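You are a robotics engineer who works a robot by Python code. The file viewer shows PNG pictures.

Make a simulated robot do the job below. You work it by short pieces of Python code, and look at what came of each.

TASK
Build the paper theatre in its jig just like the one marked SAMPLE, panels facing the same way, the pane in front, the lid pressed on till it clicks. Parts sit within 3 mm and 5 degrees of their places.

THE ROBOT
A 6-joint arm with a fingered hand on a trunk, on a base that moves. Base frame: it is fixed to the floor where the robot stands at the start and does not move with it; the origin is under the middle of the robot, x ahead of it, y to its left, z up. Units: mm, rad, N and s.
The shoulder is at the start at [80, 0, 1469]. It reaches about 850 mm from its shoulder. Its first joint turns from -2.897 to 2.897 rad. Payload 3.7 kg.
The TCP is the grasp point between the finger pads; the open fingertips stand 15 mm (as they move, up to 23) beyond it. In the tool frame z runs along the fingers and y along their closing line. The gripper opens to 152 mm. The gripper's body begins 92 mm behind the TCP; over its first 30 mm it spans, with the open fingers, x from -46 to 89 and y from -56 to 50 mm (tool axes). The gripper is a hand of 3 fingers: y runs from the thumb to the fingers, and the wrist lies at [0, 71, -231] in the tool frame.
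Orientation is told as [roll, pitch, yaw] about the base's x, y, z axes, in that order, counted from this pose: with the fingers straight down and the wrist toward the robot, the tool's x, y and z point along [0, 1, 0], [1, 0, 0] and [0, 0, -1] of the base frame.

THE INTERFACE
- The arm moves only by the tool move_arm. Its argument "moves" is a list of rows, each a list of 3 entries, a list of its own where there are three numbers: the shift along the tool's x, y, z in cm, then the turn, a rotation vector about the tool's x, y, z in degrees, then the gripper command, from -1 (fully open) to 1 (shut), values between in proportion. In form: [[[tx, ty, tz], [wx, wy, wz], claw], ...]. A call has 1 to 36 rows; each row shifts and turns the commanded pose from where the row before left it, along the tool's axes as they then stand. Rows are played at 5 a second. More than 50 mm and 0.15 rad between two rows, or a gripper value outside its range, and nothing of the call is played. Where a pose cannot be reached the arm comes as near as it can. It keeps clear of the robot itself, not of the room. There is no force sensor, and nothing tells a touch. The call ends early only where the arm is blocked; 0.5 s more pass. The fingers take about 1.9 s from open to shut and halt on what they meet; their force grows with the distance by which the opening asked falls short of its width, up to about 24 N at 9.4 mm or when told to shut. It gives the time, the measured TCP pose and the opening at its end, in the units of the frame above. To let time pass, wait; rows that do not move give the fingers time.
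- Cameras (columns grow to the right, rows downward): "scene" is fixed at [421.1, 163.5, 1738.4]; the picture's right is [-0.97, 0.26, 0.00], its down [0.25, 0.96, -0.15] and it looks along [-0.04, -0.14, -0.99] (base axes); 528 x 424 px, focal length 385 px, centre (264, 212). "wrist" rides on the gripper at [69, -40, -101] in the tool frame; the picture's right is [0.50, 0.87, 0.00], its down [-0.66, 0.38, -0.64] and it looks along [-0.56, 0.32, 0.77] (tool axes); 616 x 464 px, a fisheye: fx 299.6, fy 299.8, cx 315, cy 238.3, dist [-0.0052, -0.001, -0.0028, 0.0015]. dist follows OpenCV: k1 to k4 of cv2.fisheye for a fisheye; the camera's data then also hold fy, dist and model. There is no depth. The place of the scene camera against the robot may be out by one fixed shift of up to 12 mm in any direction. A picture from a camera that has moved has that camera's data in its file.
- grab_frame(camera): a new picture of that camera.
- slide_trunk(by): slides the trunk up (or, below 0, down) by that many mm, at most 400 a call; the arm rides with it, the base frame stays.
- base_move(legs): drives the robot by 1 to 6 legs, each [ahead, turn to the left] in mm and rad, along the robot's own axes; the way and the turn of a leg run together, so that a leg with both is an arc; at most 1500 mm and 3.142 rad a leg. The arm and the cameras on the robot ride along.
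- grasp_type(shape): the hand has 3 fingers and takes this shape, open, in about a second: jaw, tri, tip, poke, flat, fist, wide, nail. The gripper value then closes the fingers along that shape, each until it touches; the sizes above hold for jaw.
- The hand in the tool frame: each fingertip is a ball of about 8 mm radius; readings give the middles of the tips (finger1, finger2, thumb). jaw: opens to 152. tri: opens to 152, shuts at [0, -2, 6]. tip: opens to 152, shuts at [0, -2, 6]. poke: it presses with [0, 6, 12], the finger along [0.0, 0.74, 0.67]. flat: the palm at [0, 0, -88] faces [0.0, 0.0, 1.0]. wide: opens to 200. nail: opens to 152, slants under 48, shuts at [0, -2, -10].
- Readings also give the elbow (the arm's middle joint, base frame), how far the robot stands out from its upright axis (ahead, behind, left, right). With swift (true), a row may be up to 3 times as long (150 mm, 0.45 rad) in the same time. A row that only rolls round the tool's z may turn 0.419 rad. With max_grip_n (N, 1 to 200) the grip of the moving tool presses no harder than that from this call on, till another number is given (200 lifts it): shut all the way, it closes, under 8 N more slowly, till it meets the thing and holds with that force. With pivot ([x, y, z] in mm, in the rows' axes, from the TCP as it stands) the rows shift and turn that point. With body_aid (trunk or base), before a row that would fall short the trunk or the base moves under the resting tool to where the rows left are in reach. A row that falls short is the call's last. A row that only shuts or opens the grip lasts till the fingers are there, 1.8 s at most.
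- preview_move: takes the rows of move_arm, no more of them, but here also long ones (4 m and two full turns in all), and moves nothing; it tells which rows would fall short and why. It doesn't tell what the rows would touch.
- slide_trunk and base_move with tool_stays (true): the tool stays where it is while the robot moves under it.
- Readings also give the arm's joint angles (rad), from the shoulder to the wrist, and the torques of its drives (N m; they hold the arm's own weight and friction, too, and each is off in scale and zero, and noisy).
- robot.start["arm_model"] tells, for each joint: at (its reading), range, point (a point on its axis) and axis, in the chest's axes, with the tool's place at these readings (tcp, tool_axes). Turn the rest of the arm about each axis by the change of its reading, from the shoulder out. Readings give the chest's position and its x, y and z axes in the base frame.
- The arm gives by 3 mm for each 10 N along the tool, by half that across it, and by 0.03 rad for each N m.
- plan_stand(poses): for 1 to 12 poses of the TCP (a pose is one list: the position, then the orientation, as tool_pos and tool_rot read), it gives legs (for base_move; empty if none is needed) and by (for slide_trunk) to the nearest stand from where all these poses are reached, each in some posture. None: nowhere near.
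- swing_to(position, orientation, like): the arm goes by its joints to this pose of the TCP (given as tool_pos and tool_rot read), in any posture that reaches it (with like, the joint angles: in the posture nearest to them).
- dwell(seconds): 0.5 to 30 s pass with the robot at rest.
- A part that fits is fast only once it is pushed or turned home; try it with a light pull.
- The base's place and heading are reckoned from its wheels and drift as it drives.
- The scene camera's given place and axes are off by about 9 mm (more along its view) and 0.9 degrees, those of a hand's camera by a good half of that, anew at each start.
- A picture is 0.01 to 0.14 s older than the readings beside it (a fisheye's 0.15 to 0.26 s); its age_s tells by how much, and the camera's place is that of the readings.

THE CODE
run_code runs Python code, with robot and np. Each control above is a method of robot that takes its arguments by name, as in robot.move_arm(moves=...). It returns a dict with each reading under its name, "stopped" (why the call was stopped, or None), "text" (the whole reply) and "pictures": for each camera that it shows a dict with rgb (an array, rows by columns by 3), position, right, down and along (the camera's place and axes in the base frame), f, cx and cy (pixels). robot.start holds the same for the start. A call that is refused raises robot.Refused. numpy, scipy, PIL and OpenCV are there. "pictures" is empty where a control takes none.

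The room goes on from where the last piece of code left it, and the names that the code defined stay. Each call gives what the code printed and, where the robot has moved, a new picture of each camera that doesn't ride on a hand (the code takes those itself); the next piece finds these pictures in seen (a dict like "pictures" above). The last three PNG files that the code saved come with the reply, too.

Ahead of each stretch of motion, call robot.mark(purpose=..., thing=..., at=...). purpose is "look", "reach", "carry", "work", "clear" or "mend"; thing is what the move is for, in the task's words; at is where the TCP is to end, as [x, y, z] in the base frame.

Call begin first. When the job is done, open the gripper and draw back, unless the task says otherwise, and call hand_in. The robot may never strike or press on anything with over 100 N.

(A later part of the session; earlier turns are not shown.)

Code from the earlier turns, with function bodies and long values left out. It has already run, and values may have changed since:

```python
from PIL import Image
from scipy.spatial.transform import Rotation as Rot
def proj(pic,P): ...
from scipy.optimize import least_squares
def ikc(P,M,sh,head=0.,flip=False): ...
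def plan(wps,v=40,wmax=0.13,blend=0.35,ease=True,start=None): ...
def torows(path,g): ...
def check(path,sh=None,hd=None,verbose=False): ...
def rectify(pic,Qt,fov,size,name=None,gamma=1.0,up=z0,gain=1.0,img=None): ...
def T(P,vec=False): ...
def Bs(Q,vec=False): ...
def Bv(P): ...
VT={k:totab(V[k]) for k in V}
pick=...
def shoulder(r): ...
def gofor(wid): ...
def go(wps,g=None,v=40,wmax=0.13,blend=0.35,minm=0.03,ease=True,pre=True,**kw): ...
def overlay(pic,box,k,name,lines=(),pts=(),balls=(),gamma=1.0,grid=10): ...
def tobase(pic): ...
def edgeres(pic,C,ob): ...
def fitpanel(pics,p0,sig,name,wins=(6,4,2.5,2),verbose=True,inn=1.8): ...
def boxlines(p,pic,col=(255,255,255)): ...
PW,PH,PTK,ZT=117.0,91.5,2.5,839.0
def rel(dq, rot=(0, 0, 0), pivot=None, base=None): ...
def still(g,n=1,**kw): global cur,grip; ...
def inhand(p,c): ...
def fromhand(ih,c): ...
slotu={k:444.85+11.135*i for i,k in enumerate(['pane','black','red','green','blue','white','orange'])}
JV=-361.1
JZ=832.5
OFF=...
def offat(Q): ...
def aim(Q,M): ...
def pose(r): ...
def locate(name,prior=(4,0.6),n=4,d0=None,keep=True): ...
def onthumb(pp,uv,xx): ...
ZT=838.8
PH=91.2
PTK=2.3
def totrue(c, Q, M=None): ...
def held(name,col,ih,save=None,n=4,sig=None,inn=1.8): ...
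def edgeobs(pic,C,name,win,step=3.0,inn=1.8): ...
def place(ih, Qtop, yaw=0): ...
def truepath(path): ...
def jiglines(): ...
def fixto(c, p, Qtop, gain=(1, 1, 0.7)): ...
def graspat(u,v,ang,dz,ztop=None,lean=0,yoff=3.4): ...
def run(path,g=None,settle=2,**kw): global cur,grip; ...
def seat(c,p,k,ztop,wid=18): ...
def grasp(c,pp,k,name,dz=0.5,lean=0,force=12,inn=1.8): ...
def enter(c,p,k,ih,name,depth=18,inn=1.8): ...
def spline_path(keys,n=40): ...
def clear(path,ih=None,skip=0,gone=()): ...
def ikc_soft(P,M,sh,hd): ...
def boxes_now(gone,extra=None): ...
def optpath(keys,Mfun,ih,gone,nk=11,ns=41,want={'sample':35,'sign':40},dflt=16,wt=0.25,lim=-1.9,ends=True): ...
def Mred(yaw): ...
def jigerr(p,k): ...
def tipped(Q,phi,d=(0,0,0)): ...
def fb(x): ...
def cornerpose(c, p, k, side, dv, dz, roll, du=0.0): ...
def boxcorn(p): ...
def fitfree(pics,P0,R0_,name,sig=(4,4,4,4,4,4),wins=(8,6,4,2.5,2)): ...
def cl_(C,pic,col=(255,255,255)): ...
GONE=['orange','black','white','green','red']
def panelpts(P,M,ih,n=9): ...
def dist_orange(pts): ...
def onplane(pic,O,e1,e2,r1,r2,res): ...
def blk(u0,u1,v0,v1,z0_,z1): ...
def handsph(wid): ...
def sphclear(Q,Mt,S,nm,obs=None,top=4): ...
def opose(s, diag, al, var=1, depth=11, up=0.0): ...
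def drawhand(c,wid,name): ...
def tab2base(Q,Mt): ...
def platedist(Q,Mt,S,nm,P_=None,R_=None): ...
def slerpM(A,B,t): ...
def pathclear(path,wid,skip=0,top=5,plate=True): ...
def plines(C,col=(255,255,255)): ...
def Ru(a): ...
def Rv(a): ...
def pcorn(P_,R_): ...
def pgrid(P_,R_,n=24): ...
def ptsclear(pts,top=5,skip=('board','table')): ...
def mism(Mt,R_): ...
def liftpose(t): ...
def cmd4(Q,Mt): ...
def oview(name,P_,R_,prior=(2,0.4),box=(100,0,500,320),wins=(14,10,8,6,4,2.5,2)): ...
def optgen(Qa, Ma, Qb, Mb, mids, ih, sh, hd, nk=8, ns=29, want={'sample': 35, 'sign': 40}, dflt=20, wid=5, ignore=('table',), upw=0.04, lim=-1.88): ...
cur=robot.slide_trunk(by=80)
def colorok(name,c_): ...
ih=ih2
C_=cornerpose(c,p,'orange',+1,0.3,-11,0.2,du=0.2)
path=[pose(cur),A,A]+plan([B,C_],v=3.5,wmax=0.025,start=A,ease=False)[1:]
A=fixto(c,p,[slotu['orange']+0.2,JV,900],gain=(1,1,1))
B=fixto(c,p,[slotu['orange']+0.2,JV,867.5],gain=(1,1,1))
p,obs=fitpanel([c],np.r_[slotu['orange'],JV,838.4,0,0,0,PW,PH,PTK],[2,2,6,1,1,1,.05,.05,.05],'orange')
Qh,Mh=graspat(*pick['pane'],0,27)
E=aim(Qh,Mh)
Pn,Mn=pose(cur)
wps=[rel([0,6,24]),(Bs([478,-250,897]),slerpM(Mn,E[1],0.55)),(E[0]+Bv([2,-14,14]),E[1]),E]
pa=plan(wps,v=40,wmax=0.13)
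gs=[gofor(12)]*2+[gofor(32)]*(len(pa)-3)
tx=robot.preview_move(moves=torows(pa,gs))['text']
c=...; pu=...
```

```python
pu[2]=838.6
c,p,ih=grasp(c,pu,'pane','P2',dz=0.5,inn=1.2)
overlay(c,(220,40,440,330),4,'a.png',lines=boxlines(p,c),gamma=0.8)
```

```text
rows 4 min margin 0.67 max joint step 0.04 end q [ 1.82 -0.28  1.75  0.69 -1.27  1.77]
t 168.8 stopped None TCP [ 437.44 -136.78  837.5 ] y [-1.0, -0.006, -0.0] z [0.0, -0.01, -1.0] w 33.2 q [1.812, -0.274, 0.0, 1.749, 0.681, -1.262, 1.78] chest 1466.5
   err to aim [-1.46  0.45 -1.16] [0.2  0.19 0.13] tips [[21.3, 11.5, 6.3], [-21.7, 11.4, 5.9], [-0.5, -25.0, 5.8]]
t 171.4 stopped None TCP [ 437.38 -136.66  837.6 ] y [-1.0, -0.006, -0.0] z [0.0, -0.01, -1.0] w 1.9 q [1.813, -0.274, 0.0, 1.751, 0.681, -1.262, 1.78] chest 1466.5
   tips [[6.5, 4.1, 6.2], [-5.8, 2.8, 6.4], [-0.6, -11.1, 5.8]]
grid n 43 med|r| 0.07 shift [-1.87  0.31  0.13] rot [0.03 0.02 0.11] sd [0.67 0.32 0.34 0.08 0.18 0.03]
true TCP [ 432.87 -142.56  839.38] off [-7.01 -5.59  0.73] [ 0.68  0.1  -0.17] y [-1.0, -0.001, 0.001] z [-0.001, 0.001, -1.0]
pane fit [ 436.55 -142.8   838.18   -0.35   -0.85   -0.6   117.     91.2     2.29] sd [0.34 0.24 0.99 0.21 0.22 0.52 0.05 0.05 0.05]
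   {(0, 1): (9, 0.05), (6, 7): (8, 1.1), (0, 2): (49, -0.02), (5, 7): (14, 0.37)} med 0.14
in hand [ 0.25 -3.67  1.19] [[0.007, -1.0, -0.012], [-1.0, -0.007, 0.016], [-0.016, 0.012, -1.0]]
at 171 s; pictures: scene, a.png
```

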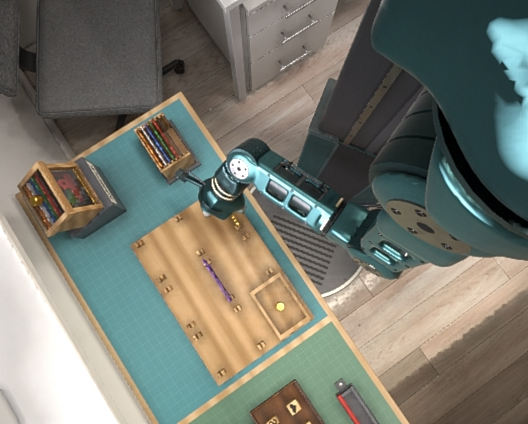

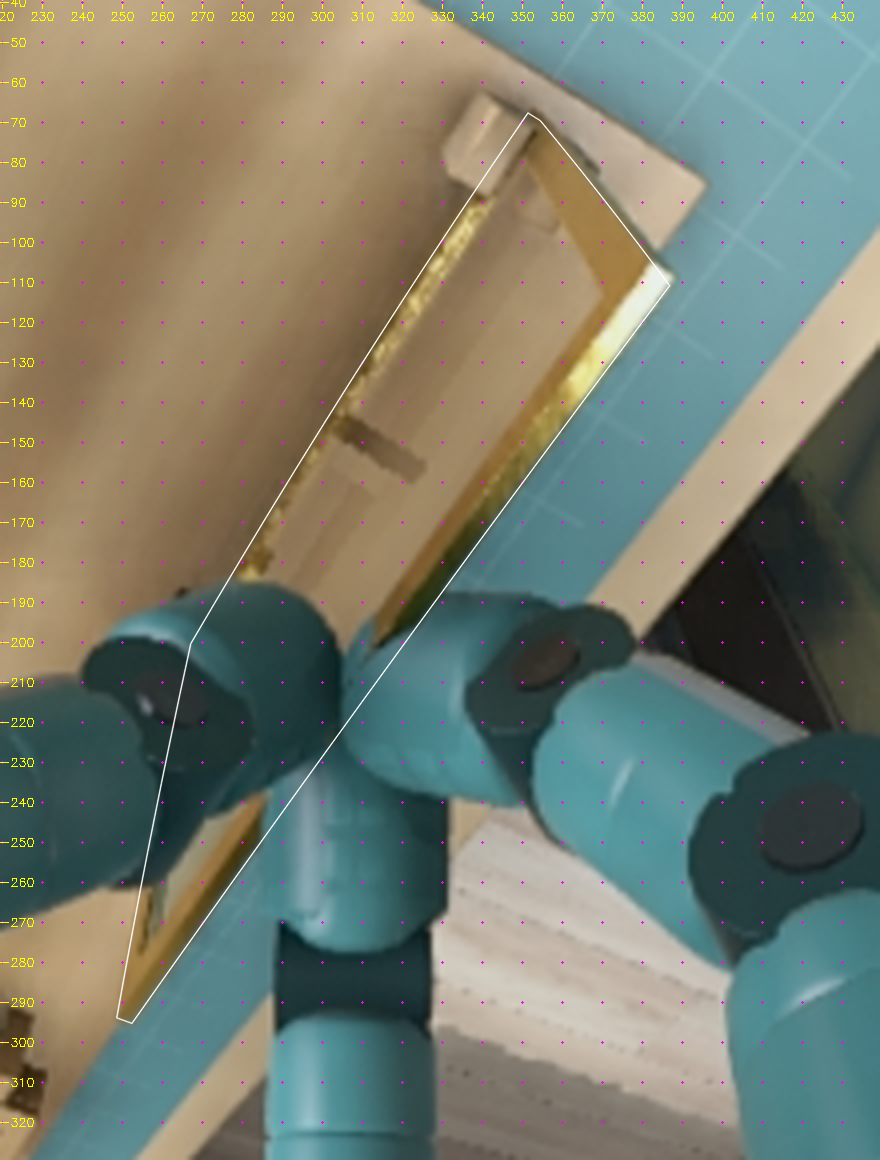

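```python
Qend,Mend=place(ih,[slotu['pane'],JV,JZ+PH+22],0)
robot.mark(purpose='carry',thing='the pane',at=aim(Qend,Mend)[0].tolist())
run([pose(cur),rel([0,0,3]),rel([0.2,0,8]),rel([0.4,0,14])],1.0,settle=3)
c,p,ih2=held('P3','pane',ih,inn=1.2)
overlay(c,(220,40,440,330),4,'a.png',lines=boxlines(p,c),gamma=0.8)
```

```text
t 172.7 stopped None TCP [ 438.48 -138.08  852.2 ] y [-1.0, -0.006, -0.0] z [0.0, -0.01, -1.0] w 1.9 q [1.812, -0.281, 0.0, 1.808, 0.67, -1.3, 1.813] chest 1466.5
   err to aim [-1.8  -1.12 -0.45] [0.04 0.03 0.12] tips [[6.5, 4.1, 6.2], [-5.8, 2.8, 6.4], [-0.6, -11.1, 5.8]]
grid n 65 med|r| 0.09 shift [-0.45  0.22 -0.07] rot [-0.17 -0.18 -0.04] sd [0.63 0.28 0.37 0.06 0.15 0.02]
true TCP [ 433.   -143.01  853.11] off [-5.66 -5.73  0.19] [ 0.52 -0.07 -0.28] y [-1.0, -0.001, 0.001] z [-0.001, -0.0, -1.0]
pane fit [ 436.75 -143.27  852.01   -0.42   -0.58   -1.62  117.     91.2     2.3 ] sd [0.36 0.23 1.04 0.14 0.18 0.3  0.05 0.05 0.05]
   {(0, 1): (15, -0.01), (6, 7): (7, 1.44), (0, 2): (51, -0.0), (5, 7): (20, -0.01)} med 0.13
in hand [ 0.26 -3.75  1.1 ] tilt(deg about tool x,y,z) [-0.31  0.92  0.08] tips [[6.5, 4.1, 6.2], [-5.8, 2.8, 6.4], [-0.6, -11.1, 5.8]] 1.9
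at 173 s; pictures: scene, a.png
```

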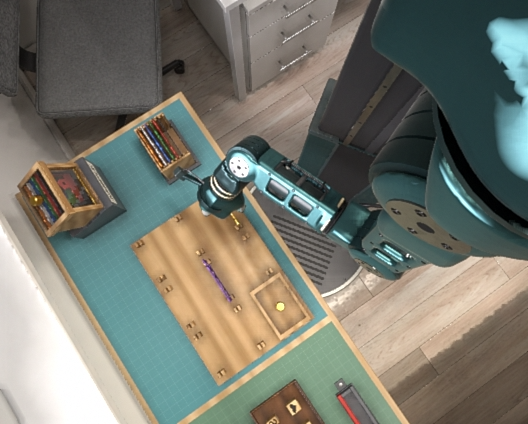

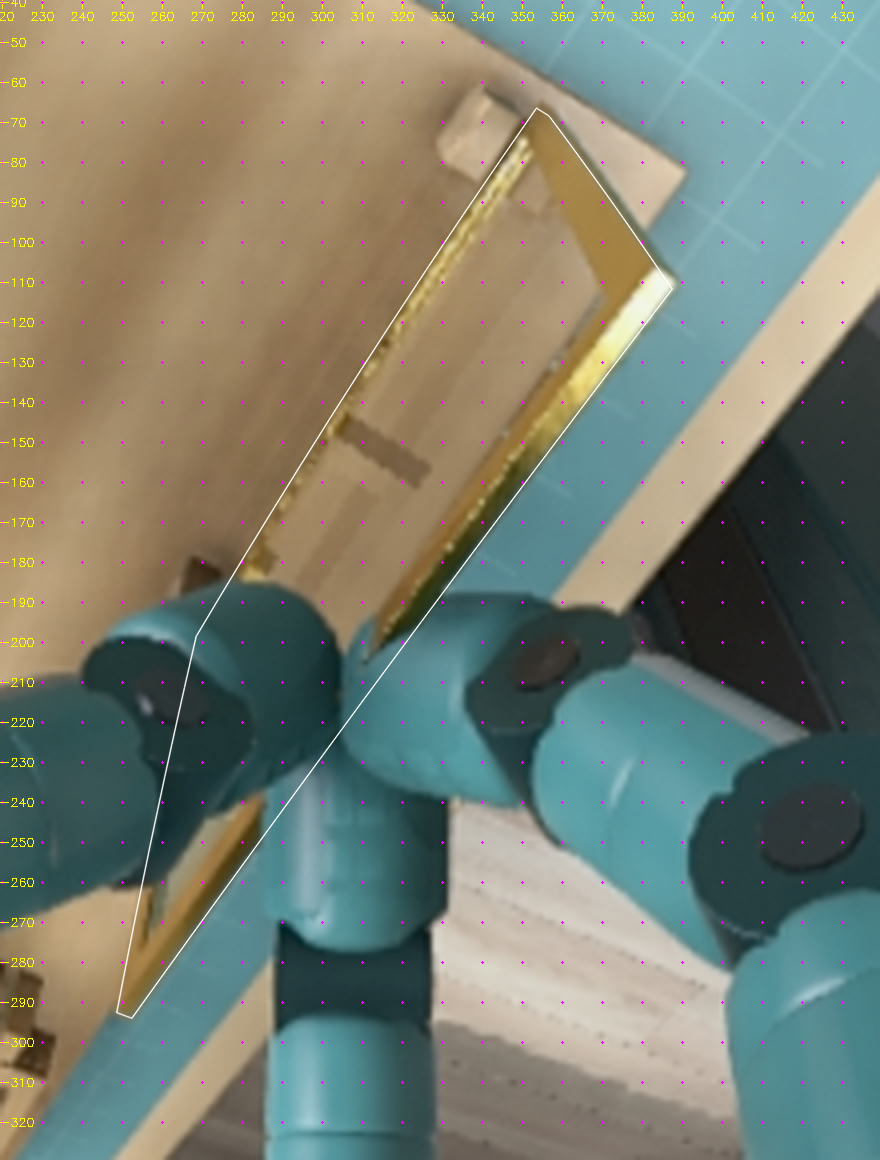

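```python
ih=ih2
Qend,Mend=place(ih,[slotu['pane']-0.3,JV,JZ+PH+22],0);E=aim(Qend,Mend);Pn,Mn=pose(cur)
wps=[rel([0.5,0,26]),(aim([438,-185,940],Mend)[0],slerpM(Mn,E[1],0.5)),(aim([440,-250,953],Mend)[0],E[1]),E]
path=plan(wps,v=22,wmax=0.05);check(path);clear(truepath(path),ih,2,GONE+['pane'])
print([T(P).round(0).tolist() for P,M in path])
tx=robot.preview_move(moves=torows(path,1.0))['text'];print(tx)
if tx.startswith('every'):
    run(path,1.0,settle=3)
    c,p,ih2=held('P4','pane',ih,inn=1.2);jigerr(p,'pane')
    overlay(c,(220,30,440,320),4,'a.png',lines=boxlines(p,c)+jiglines(),gamma=0.8)
```

```text
rows 14 min margin 0.31 max joint step 0.10 end q [ 1.98  0.36  1.41  0.68 -1.63  1.85]
clearances {'jig': 15, 'holders': 20}
[[439.0, -137.0, 853.0], [439.0, -137.0, 863.0], [440.0, -141.0, 884.0], [441.0, -152.0, 901.0], [442.0, -164.0, 918.0], [443.0, -178.0, 934.0], [444.0, -197.0, 943.0], [445.0, -217.0, 947.0], [446.0, -238.0, 950.0], [446.0, -259.0, 951.0], [447.0, -280.0, 950.0], [447.0, -300.0, 949.0], [447.0, -321.0, 948.0], [447.0, -342.0, 947.0], [447.0, -353.0, 946.0]]
every row is in reach
fingertips at the last pose, as now bent (base frame): [[532.0, -201.0, 940.0], [529.0, -189.0, 940.0], [544.0, -190.0, 940.0]]
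t 176.2 stopped None TCP [ 446.55 -352.95  946.1 ] y [-1.0, -0.005, 0.01] z [-0.01, 0.018, -1.0] w 1.9 q [1.979, 0.36, 0.0, 1.408, 0.677, -1.618, 1.854] chest 1466.5
   err to aim [-0.75 -0.24  0.12] [ 0.04  0.07 -0.4 ] tips [[5.8, 4.7, 5.0], [-5.8, 2.8, 6.4], [-0.6, -11.1, 5.8]]
grid n 268 med|r| 0.13 shift [-0.34  0.04  1.31] rot [ 0.09 -0.04 -0.03] sd [0.4  0.19 0.19 0.03 0.07 0.02]
true TCP [ 439.55 -362.05  947.9 ] off [-6.72 -8.    2.3 ] [ 0.7   0.07 -0.24] y [-1.0, -0.001, 0.012] z [-0.012, 0.032, -0.999]
pane fit [ 442.04 -361.69  943.37   -0.81    0.58   -0.27  117.     91.2     2.3 ] sd [0.43 0.29 1.16 0.14 0.28 0.32 0.05 0.05 0.05]
   {(0, 1): (8, 0.0), (6, 7): (3, 0.35), (0, 2): (53, 0.02), (5, 7): (3, 0.06)} med 0.09
in hand [-0.21 -2.55  4.51] tilt(deg about tool x,y,z) [-0.5   0.47  0.38] tips [[5.8, 4.7, 5.0], [-5.8, 2.8, 6.4], [-0.6, -11.1, 5.8]] 1.9
bottom corners rel slot: R [-4.56 -1.   19.95] L [-2.92 -1.01 19.4 ] top [ -2.81  -0.59 104.57] ypr [-0.81  0.58 -0.27]
at 176 s; pictures: scene, a.png
```

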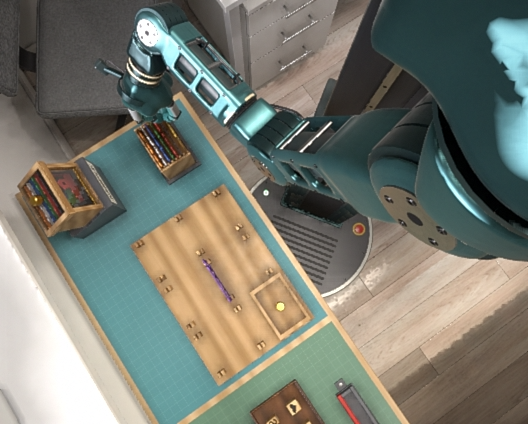

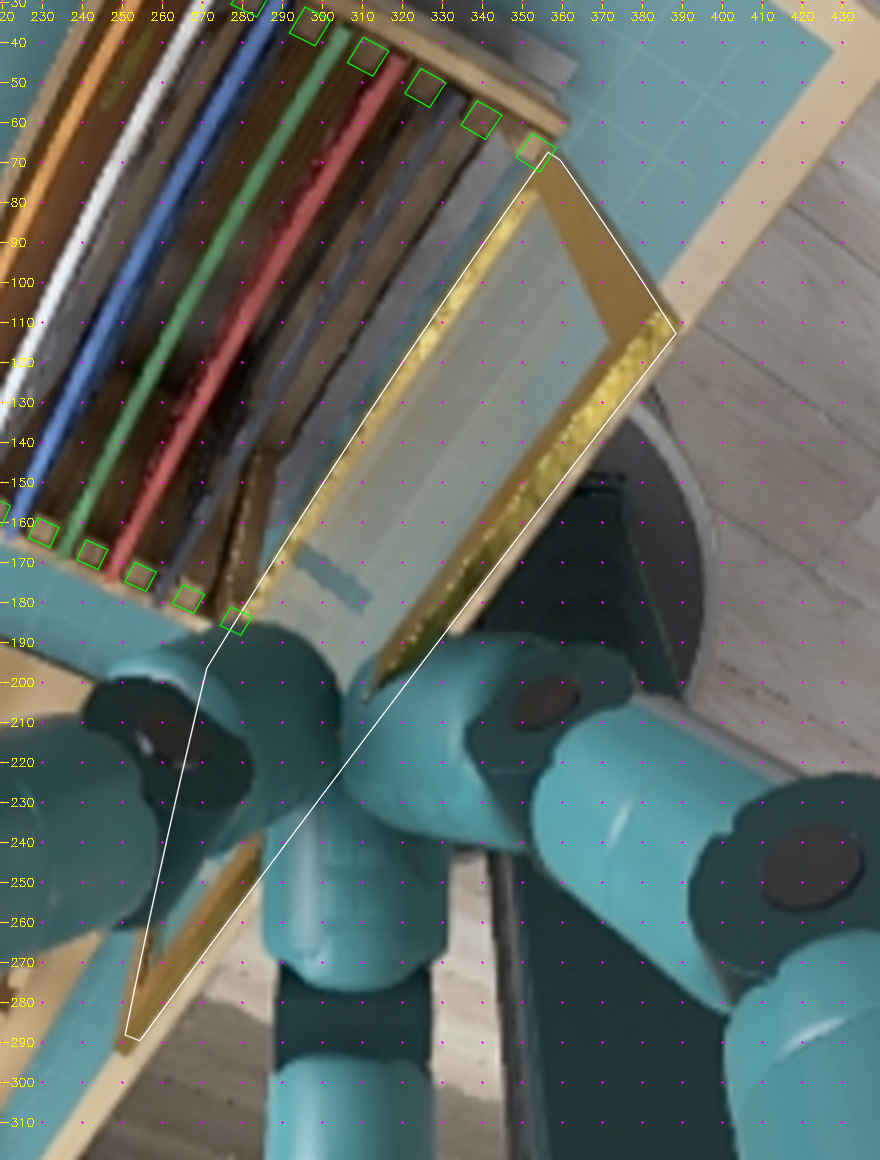

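```python
def tiles(pic,cs,r=14,k=16,name='a.png',lines=(),gamma=0.9):
    ims=[]
    for x,y in cs:
        overlay(pic,(x-r,y-r,x+r,y+r),k,'t.png',lines=lines,gamma=gamma,grid=5);ims.append(np.array(Image.open('t.png')))
    Image.fromarray(np.hstack(ims)).save(name)
import os
tiles(c,[(357,70),(384,112),(253,286)],name='a.png');tiles(tobase(VT['P3']),[(357,70),(384,112),(253,286)],name='b.png');os.remove('t.png')
```

```text
at 176 s; pictures: a.png, b.png
```

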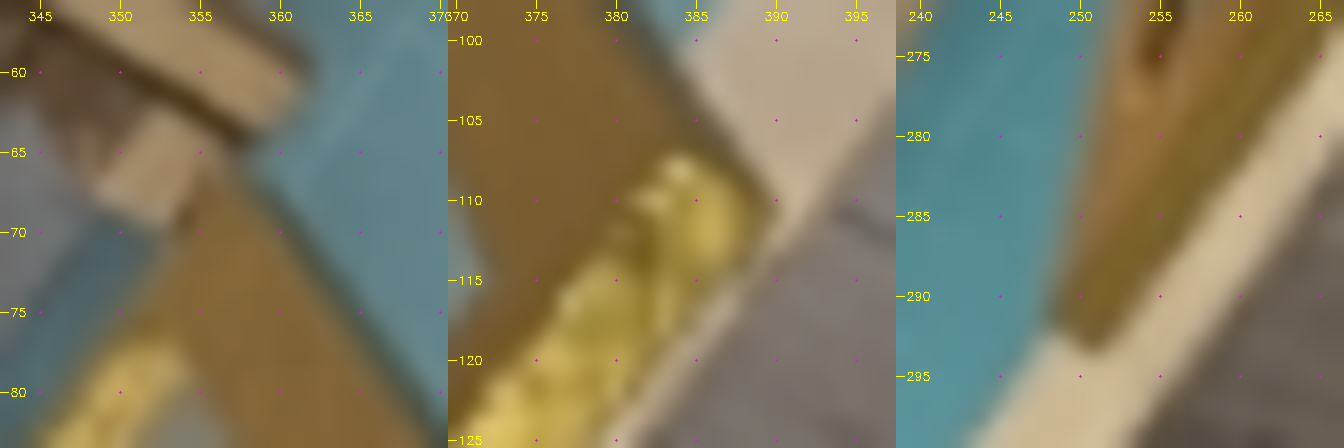

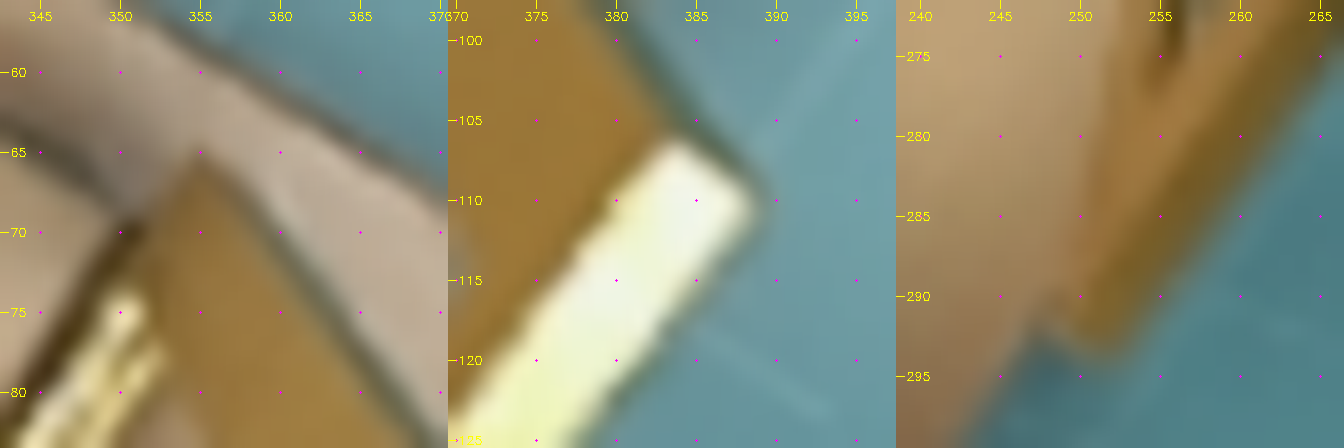

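```python
def fitpane(c,p0,pts,sig=None,use=((0,2),(5,7))):
    # corner index = a*4+b*2+c ; a:0 front,1 back ; b:0 right,1 left ; c:0 top,1 bottom
    sig=np.array(sig or [3,3,3,2,3,3,.2,.2,.5]);p=np.array(p0,float);idx=list(pts);uv=np.array([pts[i] for i in idx])
    for it in range(3):
        ob=edgeobs(c,boxcorn(p),'pane',3,inn=1.2) if it else np.zeros((0,7))
        ob=ob[[(int(a),int(b)) in use for a,b in ob[:,:2]]] if len(ob) else ob
        def f(x):
            C=boxcorn(x);r=edgeres(c,C,ob)/0.8 if len(ob) else np.zeros(0)
            return np.r_[(proj(c,C[idx])-uv).ravel()/0.35,np.sign(r)*np.sqrt(np.log1p(r*r))*0.6,(x-p0)/sig]
        so=least_squares(f,p,x_scale=np.minimum(sig,1));p=so.x
    print('pane',p,'sd',np.sqrt(np.diag(np.linalg.inv(so.jac.T@so.jac))),'res',(proj(c,boxcorn(p)[idx])-uv).round(1).tolist(),len(ob));return p
p0=fromhand(ih,c)
p=fitpane(c,p0,{0:(390.2,110.5),4:(384,106),5:(356.3,65.5),6:(247.8,292.3),2:(251.3,294.3)});jigerr(p,'pane')
ih2=inhand(p,c);print(ih2[0],np.degrees(Rot.from_matrix(ih2[1]@ih[1].T).as_rotvec()))
c3=tobase(VT['P3']);p3=fitpane(c3,fromhand(ih,c3),{0:(389.2,110.3),4:(383.5,105.8),5:(354.9,64.5),6:(247.8,292),2:(251.5,294.5)});print(inhand(p3,c3)[0])
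overlay(c,(240,40,410,305),5,'a.png',lines=boxlines(p,c)+jiglines(),gamma=0.8)
```

```text
pane [ 443.92 -363.46  948.09   -0.76    0.87   -0.05  117.01   91.2     2.55] sd [0.12 0.15 0.29 0.08 0.15 0.14 0.2  0.2  0.12] res [[-0.1, -0.2], [0.2, 0.2], [0.1, 0.1], [-0.4, 0.1], [0.3, -0.3]] 64
bottom corners rel slot: R [-3.09 -2.41 24.45] L [-1.54 -2.42 24.36] top [ -0.93  -2.36 109.29] ypr [-0.76  0.87 -0.05]
[ 1.4  -4.36 -0.29] [-0.78  0.25  0.34]
pane [ 437.41 -144.34  853.43   -0.47   -0.3    -1.97  117.01   91.2     2.57] sd [0.11 0.15 0.29 0.08 0.14 0.14 0.2  0.2  0.12] res [[0.1, -0.2], [-0.1, 0.2], [0.1, 0.1], [-0.1, 0.6], [0.4, -0.3]] 68
[ 1.33 -4.41 -0.32]
at 176 s; pictures: a.png
```

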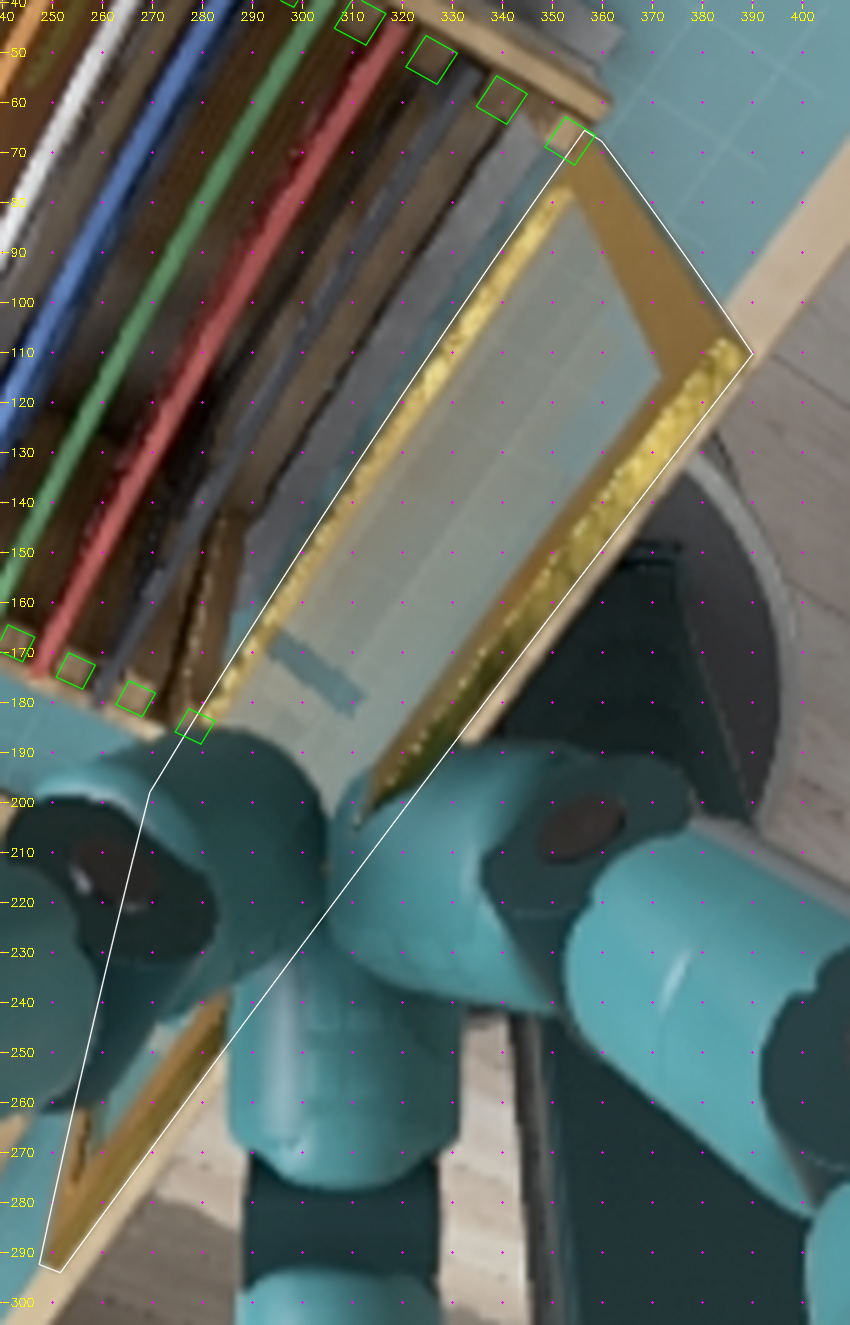

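```python
ih=ih2
robot.mark(purpose='carry',thing='the pane',at=Bs([slotu['pane']-4,JV+1,856]).tolist())
A=cornerpose(c,p,'pane',+1,-2.0,8,3.4);B=cornerpose(c,p,'pane',+1,-2.0,-3.5,3.4)
go([A,B],v=7,settle=3)
def paneview(name):
    c=locate(name);p=fromhand(ih,c);p[8]=2.55;jigerr(p,'pane')
    uv=proj(c,boxcorn(p)[[5,0,2]]).round().astype(int)
    tiles(c,[tuple(x) for x in uv],name='b.png',lines=boxlines(p,c));os.remove('t.png')
    overlay(c,(230,30,430,305),4,'a.png',lines=boxlines(p,c)+jiglines(),gamma=0.8);return c,p
c,p=paneview('P5')
```

```text
rows 5 min margin 0.38 max joint step 0.03 end q [ 1.98  0.3   1.4   0.68 -1.53  1.76]
t 177.9 stopped None TCP [ 448.15 -346.    920.1 ] y [-1.0, -0.019, -0.006] z [0.007, -0.043, -0.999] w 1.9 q [1.976, 0.297, 0.0, 1.407, 0.684, -1.524, 1.765] chest 1466.5
   err to aim [ 0.96  2.26 -0.77] [-0.21 -0.16  0.04] tips [[5.8, 4.7, 5.0], [-5.8, 2.8, 6.4], [-0.6, -11.1, 5.8]]
grid n 263 med|r| 0.12 shift [-0.85  0.2  -1.04] rot [-0.04 -0.05 -0.05] sd [0.38 0.16 0.16 0.03 0.07 0.02]
true TCP [ 440.76 -356.29  922.5 ] off [-7.31 -8.02 -0.02] [ 0.58  0.04 -0.27] y [-1.0, -0.015, -0.005] z [0.006, -0.032, -0.999]
bottom corners rel slot: R [ 0.56 -2.28  3.12] L [ 0.56 -2.52 -4.42] top [ 0.29  3.48 84.06] ypr [ 0.01 -0.17 -3.69]
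at 178 s; pictures: scene, b.png, a.png
```

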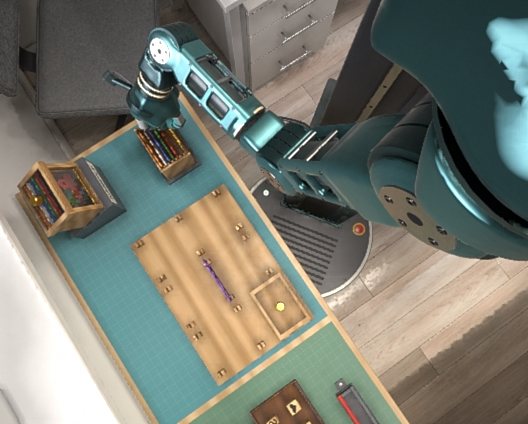

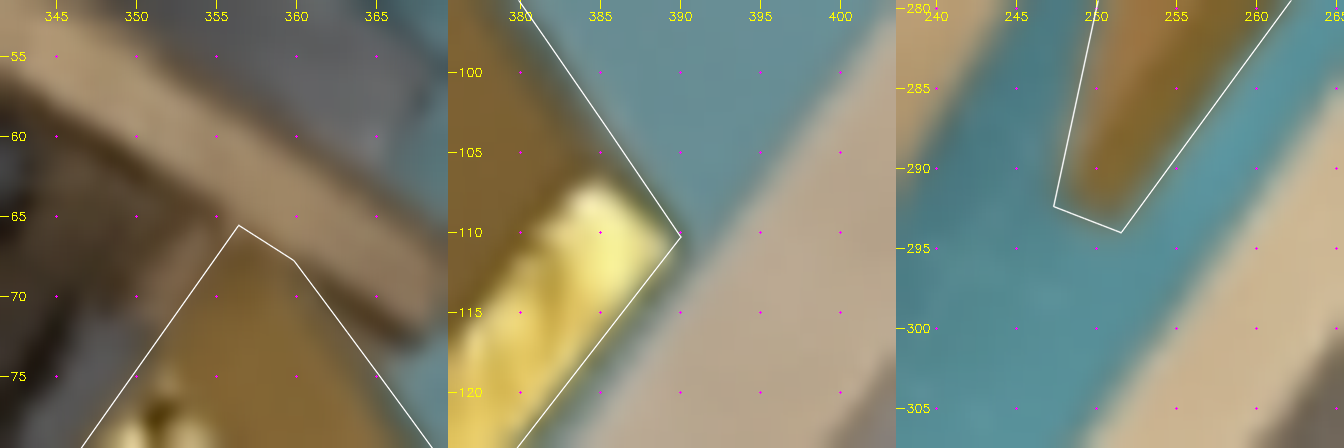

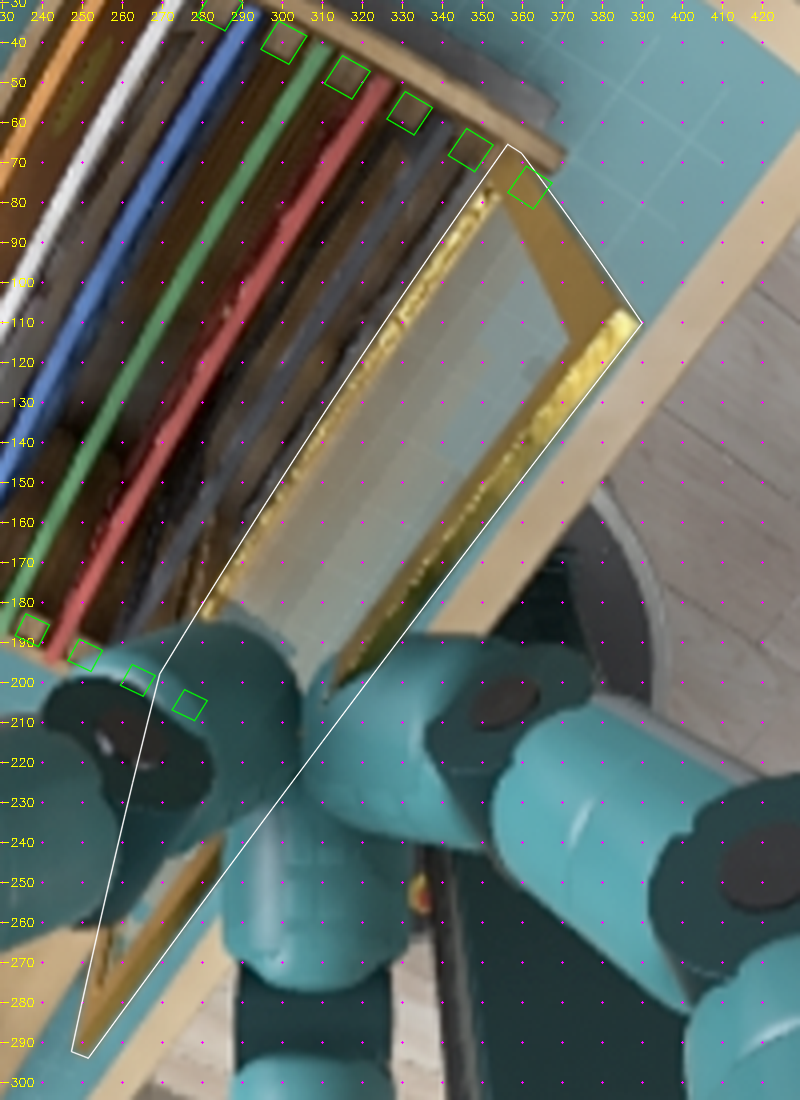

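```python
A=cornerpose(c,p,'pane',+1,0.6,-4.5,3.5,du=0);B=cornerpose(c,p,'pane',+1,0.6,-6.5,0.5,du=0);C_=cornerpose(c,p,'pane',+1,0.4,-11,0.3,du=0)
path=[pose(cur),A,A]+plan([B,C_],v=4,wmax=0.03,start=A,ease=False)[1:]
check(path);run(path,1.0,settle=3)
c,p=paneview('P6')
```

```text
rows 5 min margin 0.46 max joint step 0.05 end q [ 1.99  0.35  1.29  0.69 -1.53  1.76]
t 179.6 stopped None TCP [ 448.77 -349.16  909.3 ] y [-1.0, -0.017, -0.007] z [0.007, 0.016, -1.0] w 1.9 q [1.984, 0.349, 0.0, 1.292, 0.696, -1.524, 1.756] chest 1466.5
   err to aim [ 1.    1.7  -3.46] [-0.05 -0.17 -0.09] tips [[5.8, 4.7, 5.0], [-5.8, 2.8, 6.4], [-0.6, -11.1, 5.8]]
grid n 243 med|r| 0.14 shift [-0.55  1.14  0.81] rot [-0.03 -0.08 -0.05] sd [0.39 0.17 0.16 0.03 0.08 0.02]
true TCP [ 440.4  -358.83  913.04] off [-7.17 -7.02  1.4 ] [ 0.58  0.   -0.28] y [-1.0, -0.014, -0.006] z [0.006, 0.027, -1.0]
bottom corners rel slot: R [  0.23   0.45 -10.08] L [  0.2    0.45 -10.68] top [-0.07  0.92 74.52] ypr [ 0.01 -0.18 -0.29]
at 180 s; pictures: scene, b.png, a.png
```

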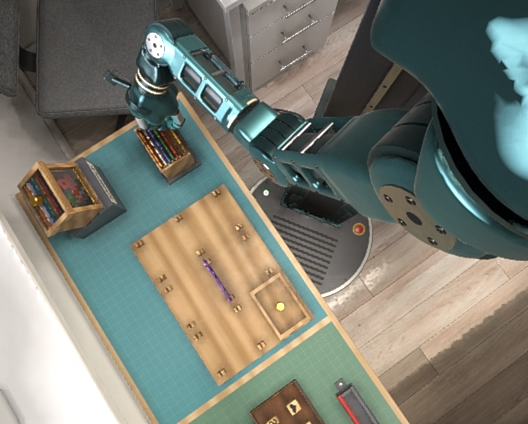

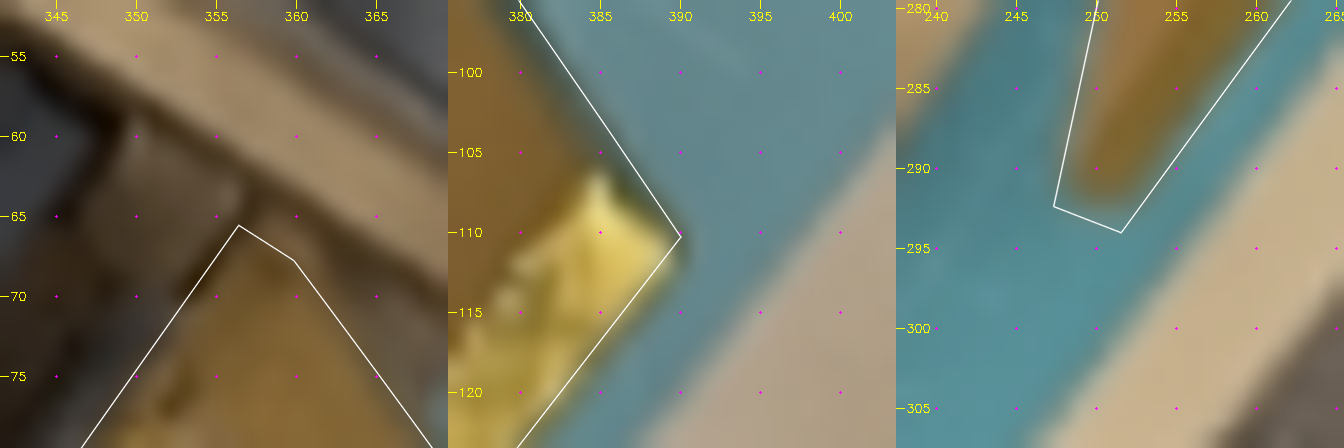

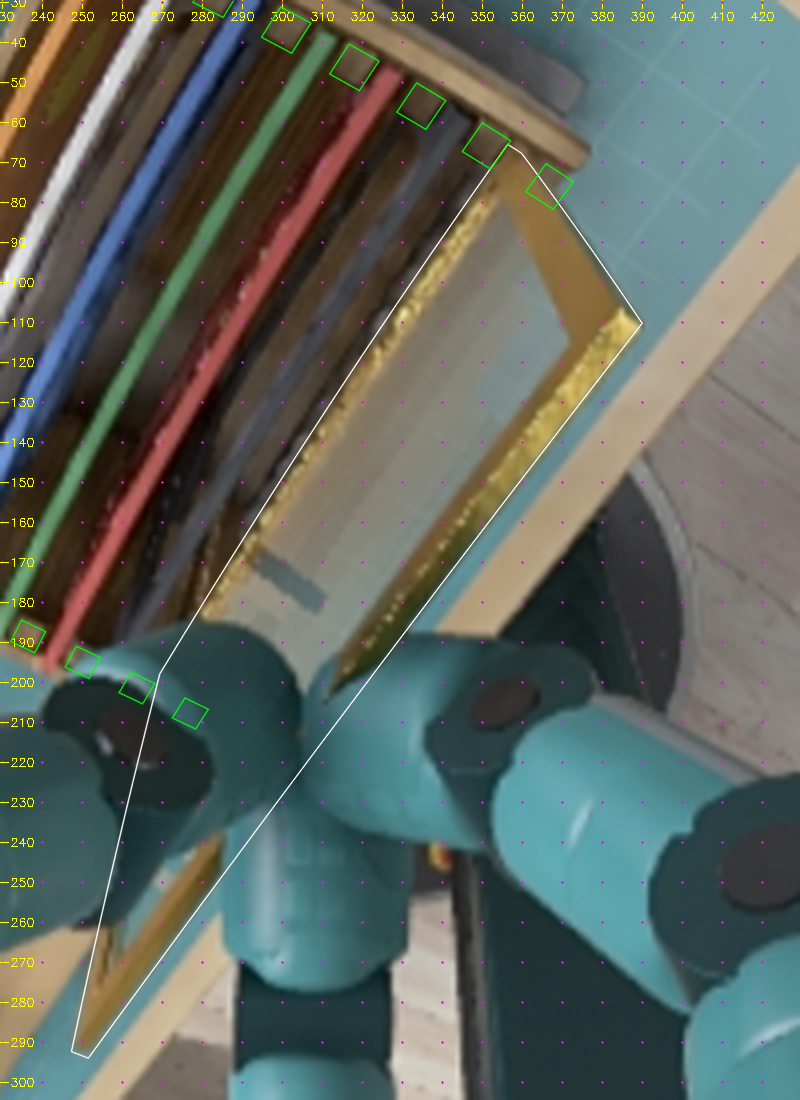

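```python
seat(c,p,'pane',856.5,12)
still(gofor(12),2)
c=locate('P7')
pp_=np.r_[slotu['pane'],JV,838.4,0,0,0,PW,PH,2.55]
overlay(c,(150,10,450,300),4,'a.png',lines=boxlines(pp_,c)+jiglines(),gamma=0.75)
```

```text
rows 5 min margin 0.48 max joint step 0.08 end q [ 1.99  0.4   0.99  0.72 -1.34  1.59]
t 181.0 stopped None TCP [ 447.91 -350.77  855.2 ] y [-1.0, -0.019, -0.006] z [0.006, 0.015, -1.0] w 1.8 q [1.984, 0.389, 0.0, 1.007, 0.717, -1.34, 1.599] chest 1466.5
   err to aim [0.27 1.96 0.38] [-0.11  0.01 -0.  ] tips [[5.8, 4.7, 5.0], [-4.7, 3.0, 5.3], [-0.6, -11.1, 5.8]]
t 182.2 stopped None TCP [ 447.91 -350.77  855.7 ] y [-1.0, -0.018, -0.008] z [0.008, 0.015, -1.0] w 12.6 q [1.984, 0.389, 0.0, 1.011, 0.717, -1.34, 1.599] chest 1466.5
   tips [[11.0, 7.2, 6.2], [-12.5, 6.8, 6.3], [0.5, -14.9, 5.8]]
t 182.7 stopped None TCP [ 447.91 -350.77  855.7 ] y [-1.0, -0.018, -0.008] z [0.008, 0.015, -1.0] w 12.0 q [1.984, 0.389, 0.0, 1.011, 0.717, -1.34, 1.599] chest 1466.5
   tips [[12.0, 6.8, 5.8], [-12.5, 6.8, 6.3], [0.5, -14.9, 5.8]]
grid n 182 med|r| 0.09 shift [ 0.19 -0.61 -0.12] rot [ 0.07 -0.09  0.06] sd [0.26 0.13 0.1  0.03 0.06 0.02]
true TCP [ 440.68 -359.45  856.22] off [-6.56 -8.65  0.09] [ 0.65  0.02 -0.15] y [-1.0, -0.015, -0.005] z [0.005, 0.028, -1.0]
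at 183 s; pictures: scene, a.png
```

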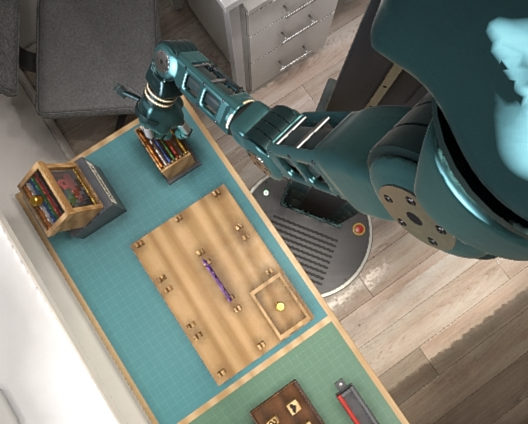

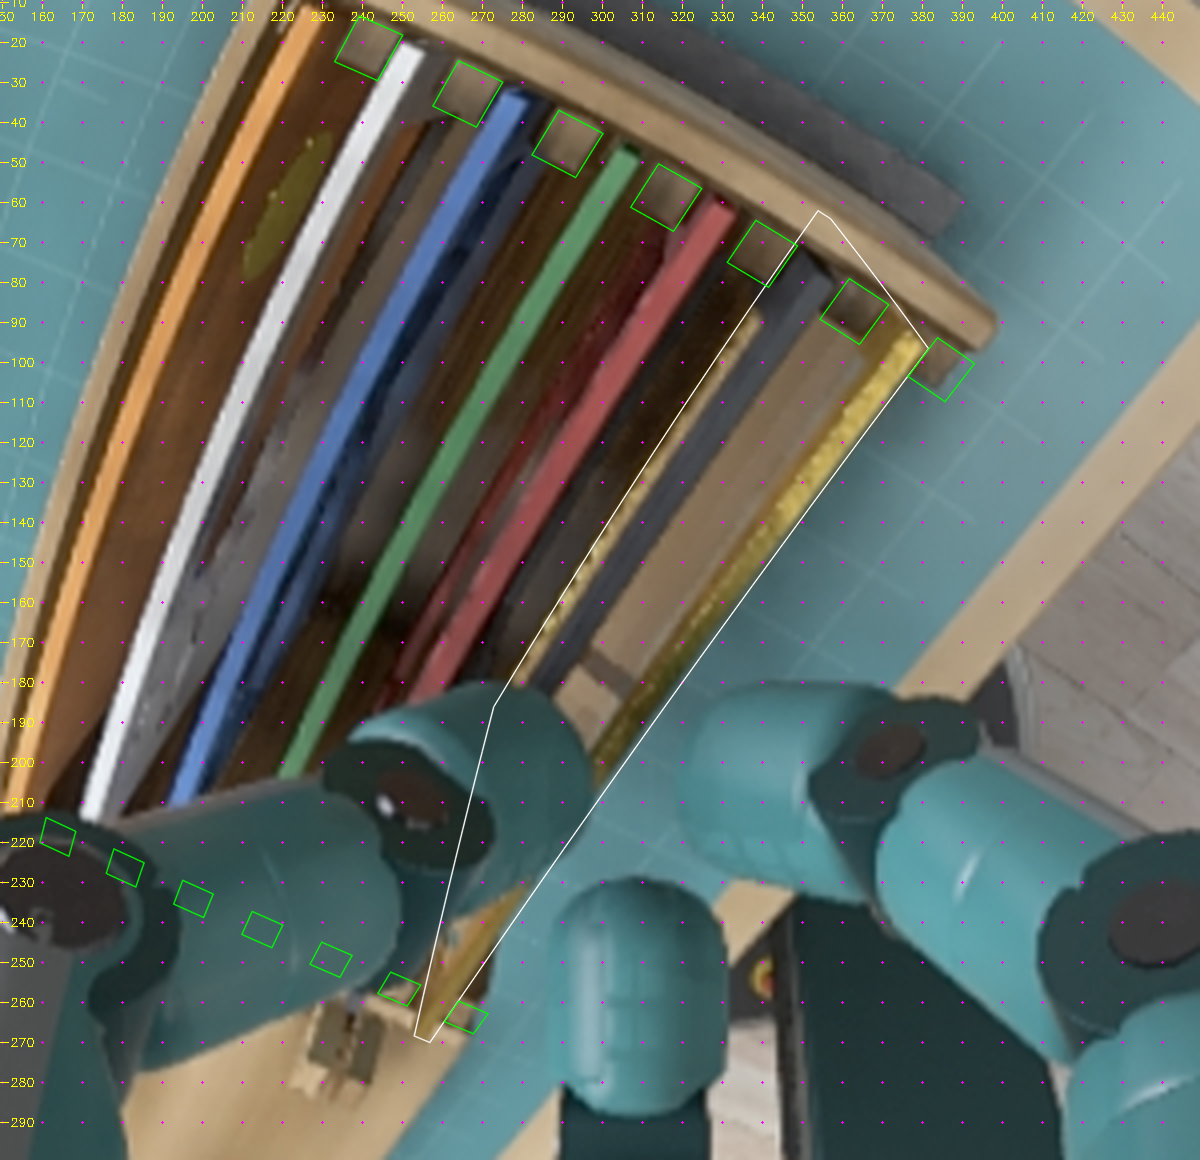

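```python
nOFF=len(OFF);GONE.append('pane')
def visible(pic,Q):
    d=Bs(Q)-pic['position'];ang=np.degrees(np.arccos(d@pic['along']/np.linalg.norm(d)));uv=proj(pic,Bs(Q))[0];return round(float(np.linalg.norm(d))),round(float(ang)),uv.round().tolist()
for k in VT:
    if k=='S0': continue
    v=visible(tobase(VT[k]),[461,131,770])
    if v[1]<58 and v[0]<420: print(k,np.round(VT[k]['position']),v)
ims=[rectify(tobase(VT[k]),[461,131,768],45,(600,450),None,0.85) for k in ['U1','U2','G1','G3']]
Image.fromarray(np.vstack([np.hstack(ims[:2]),np.hstack(ims[2:])])).save('a.png')
ims=[rectify(tobase(VT['L1']),[720,-361,920],40,(700,600),None,0.85),rectify(tobase(VT['U3']),[720,-361,920],25,(700,600),None,0.85)]
Image.fromarray(np.hstack(ims)).save('b.png')
```

```text
L2 [ 310.  -27. 1019.] (331, 28, [446.0, 298.0])
O1 [706.  56. 999.] (344, 31, [476.0, 233.0])
O2 [703.  59. 936.] (303, 36, [500.0, 272.0])
B1 [ 584. -215.  972.] (419, 22, [267.0, 346.0])
B2 [ 590. -210.  940.] (402, 26, [269.0, 365.0])
B3 [ 589. -210.  952.] (407, 24, [269.0, 357.0])
B4 [ 589. -210.  952.] (407, 24, [269.0, 357.0])
B5 [ 587. -210.  974.] (417, 22, [270.0, 343.0])
W1 [ 535. -179.  965.] (373, 20, [272.0, 332.0])
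W1b [ 535. -174.  961.] (367, 20, [273.0, 332.0])
W2 [ 535. -175.  942.] (358, 22, [271.0, 347.0])
W3 [ 535. -175.  941.] (358, 22, [271.0, 347.0])
G1 [470. -75. 964.] (283, 20, [210.0, 256.0])
G2 [471. -77. 938.] (268, 22, [208.0, 275.0])
G3 [472. -77. 969.] (288, 19, [217.0, 252.0])
R1 [705. -95. 949.] (378, 21, [410.0, 297.0])
R2 [704. -99. 923.] (368, 23, [409.0, 317.0])
R3 [705. -98. 968.] (389, 20, [408.0, 283.0])
U1 [586.  55. 968.] (246, 18, [403.0, 203.0])
U2 [587.  62. 938.] (221, 21, [420.0, 218.0])
V2 [630. 208. 788.] (186, 52, [56.0, 306.0])
P1 [ 473. -212.  965.] (395, 29, [186.0, 320.0])
P2 [ 471. -213.  940.] (384, 32, [180.0, 337.0])
P3 [ 471. -213.  954.] (391, 31, [182.0, 328.0])
at 183 s; pictures: a.png, b.png
```

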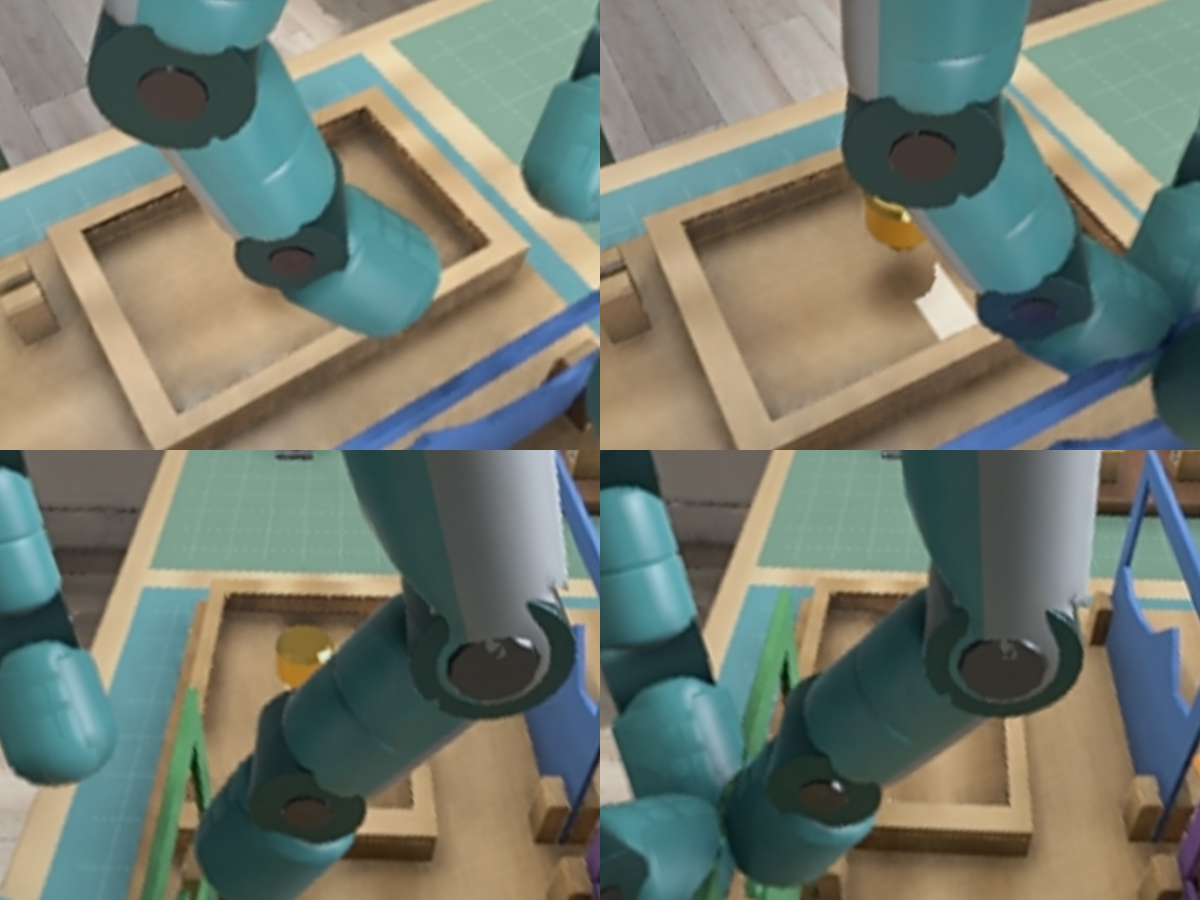

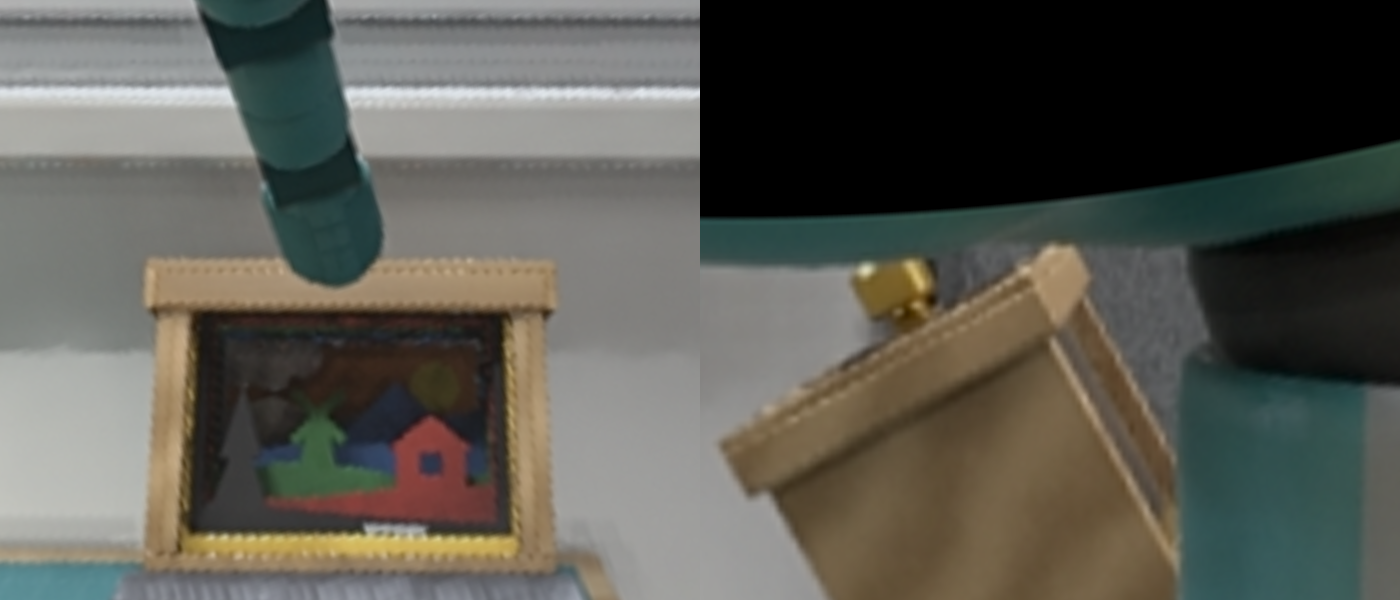

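```python
ims=[rectify(tobase(VT[k]),[461,131,768],f_,(640,460),None,0.85) for k,f_ in [('L2',32),('O1',32),('V1',60),('V2',50)]]
Image.fromarray(np.vstack([np.hstack(ims[:2]),np.hstack(ims[2:])])).save('a.png')
for k in VT:
    if k=='S0': continue
    v=visible(tobase(VT[k]),[735,-361,900])
    if v[1]<62 and v[0]<420: print(k,np.round(VT[k]['position']),v)
ims=[rectify(tobase(VT[k]),[735,-361,890],22,(640,560),None,0.8) for k in ['V1','V6','V7','V5']]
Image.fromarray(np.vstack([np.hstack(ims[:2]),np.hstack(ims[2:])])).save('b.png')
```

```text
L1 [ 402. -365.  997.] (347, 11, [314.0, 297.0])
R4 [ 434. -267. 1013.] (335, 46, [544.0, 315.0])
R5 [ 436. -267. 1006.] (331, 47, [544.0, 323.0])
R6 [ 435. -266.  986.] (326, 49, [546.0, 342.0])
R8 [ 436. -253.  988.] (330, 47, [535.0, 344.0])
R9 [ 436. -289. 1030.] (334, 46, [539.0, 322.0])
R10 [ 436. -287. 1018.] (330, 47, [545.0, 326.0])
R11 [ 436. -276. 1005.] (328, 48, [542.0, 339.0])
R12 [ 437. -277.  951.] (314, 55, [555.0, 389.0])
R13 [ 437. -277.  951.] (314, 55, [555.0, 389.0])
at 183 s; pictures: a.png, b.png
```

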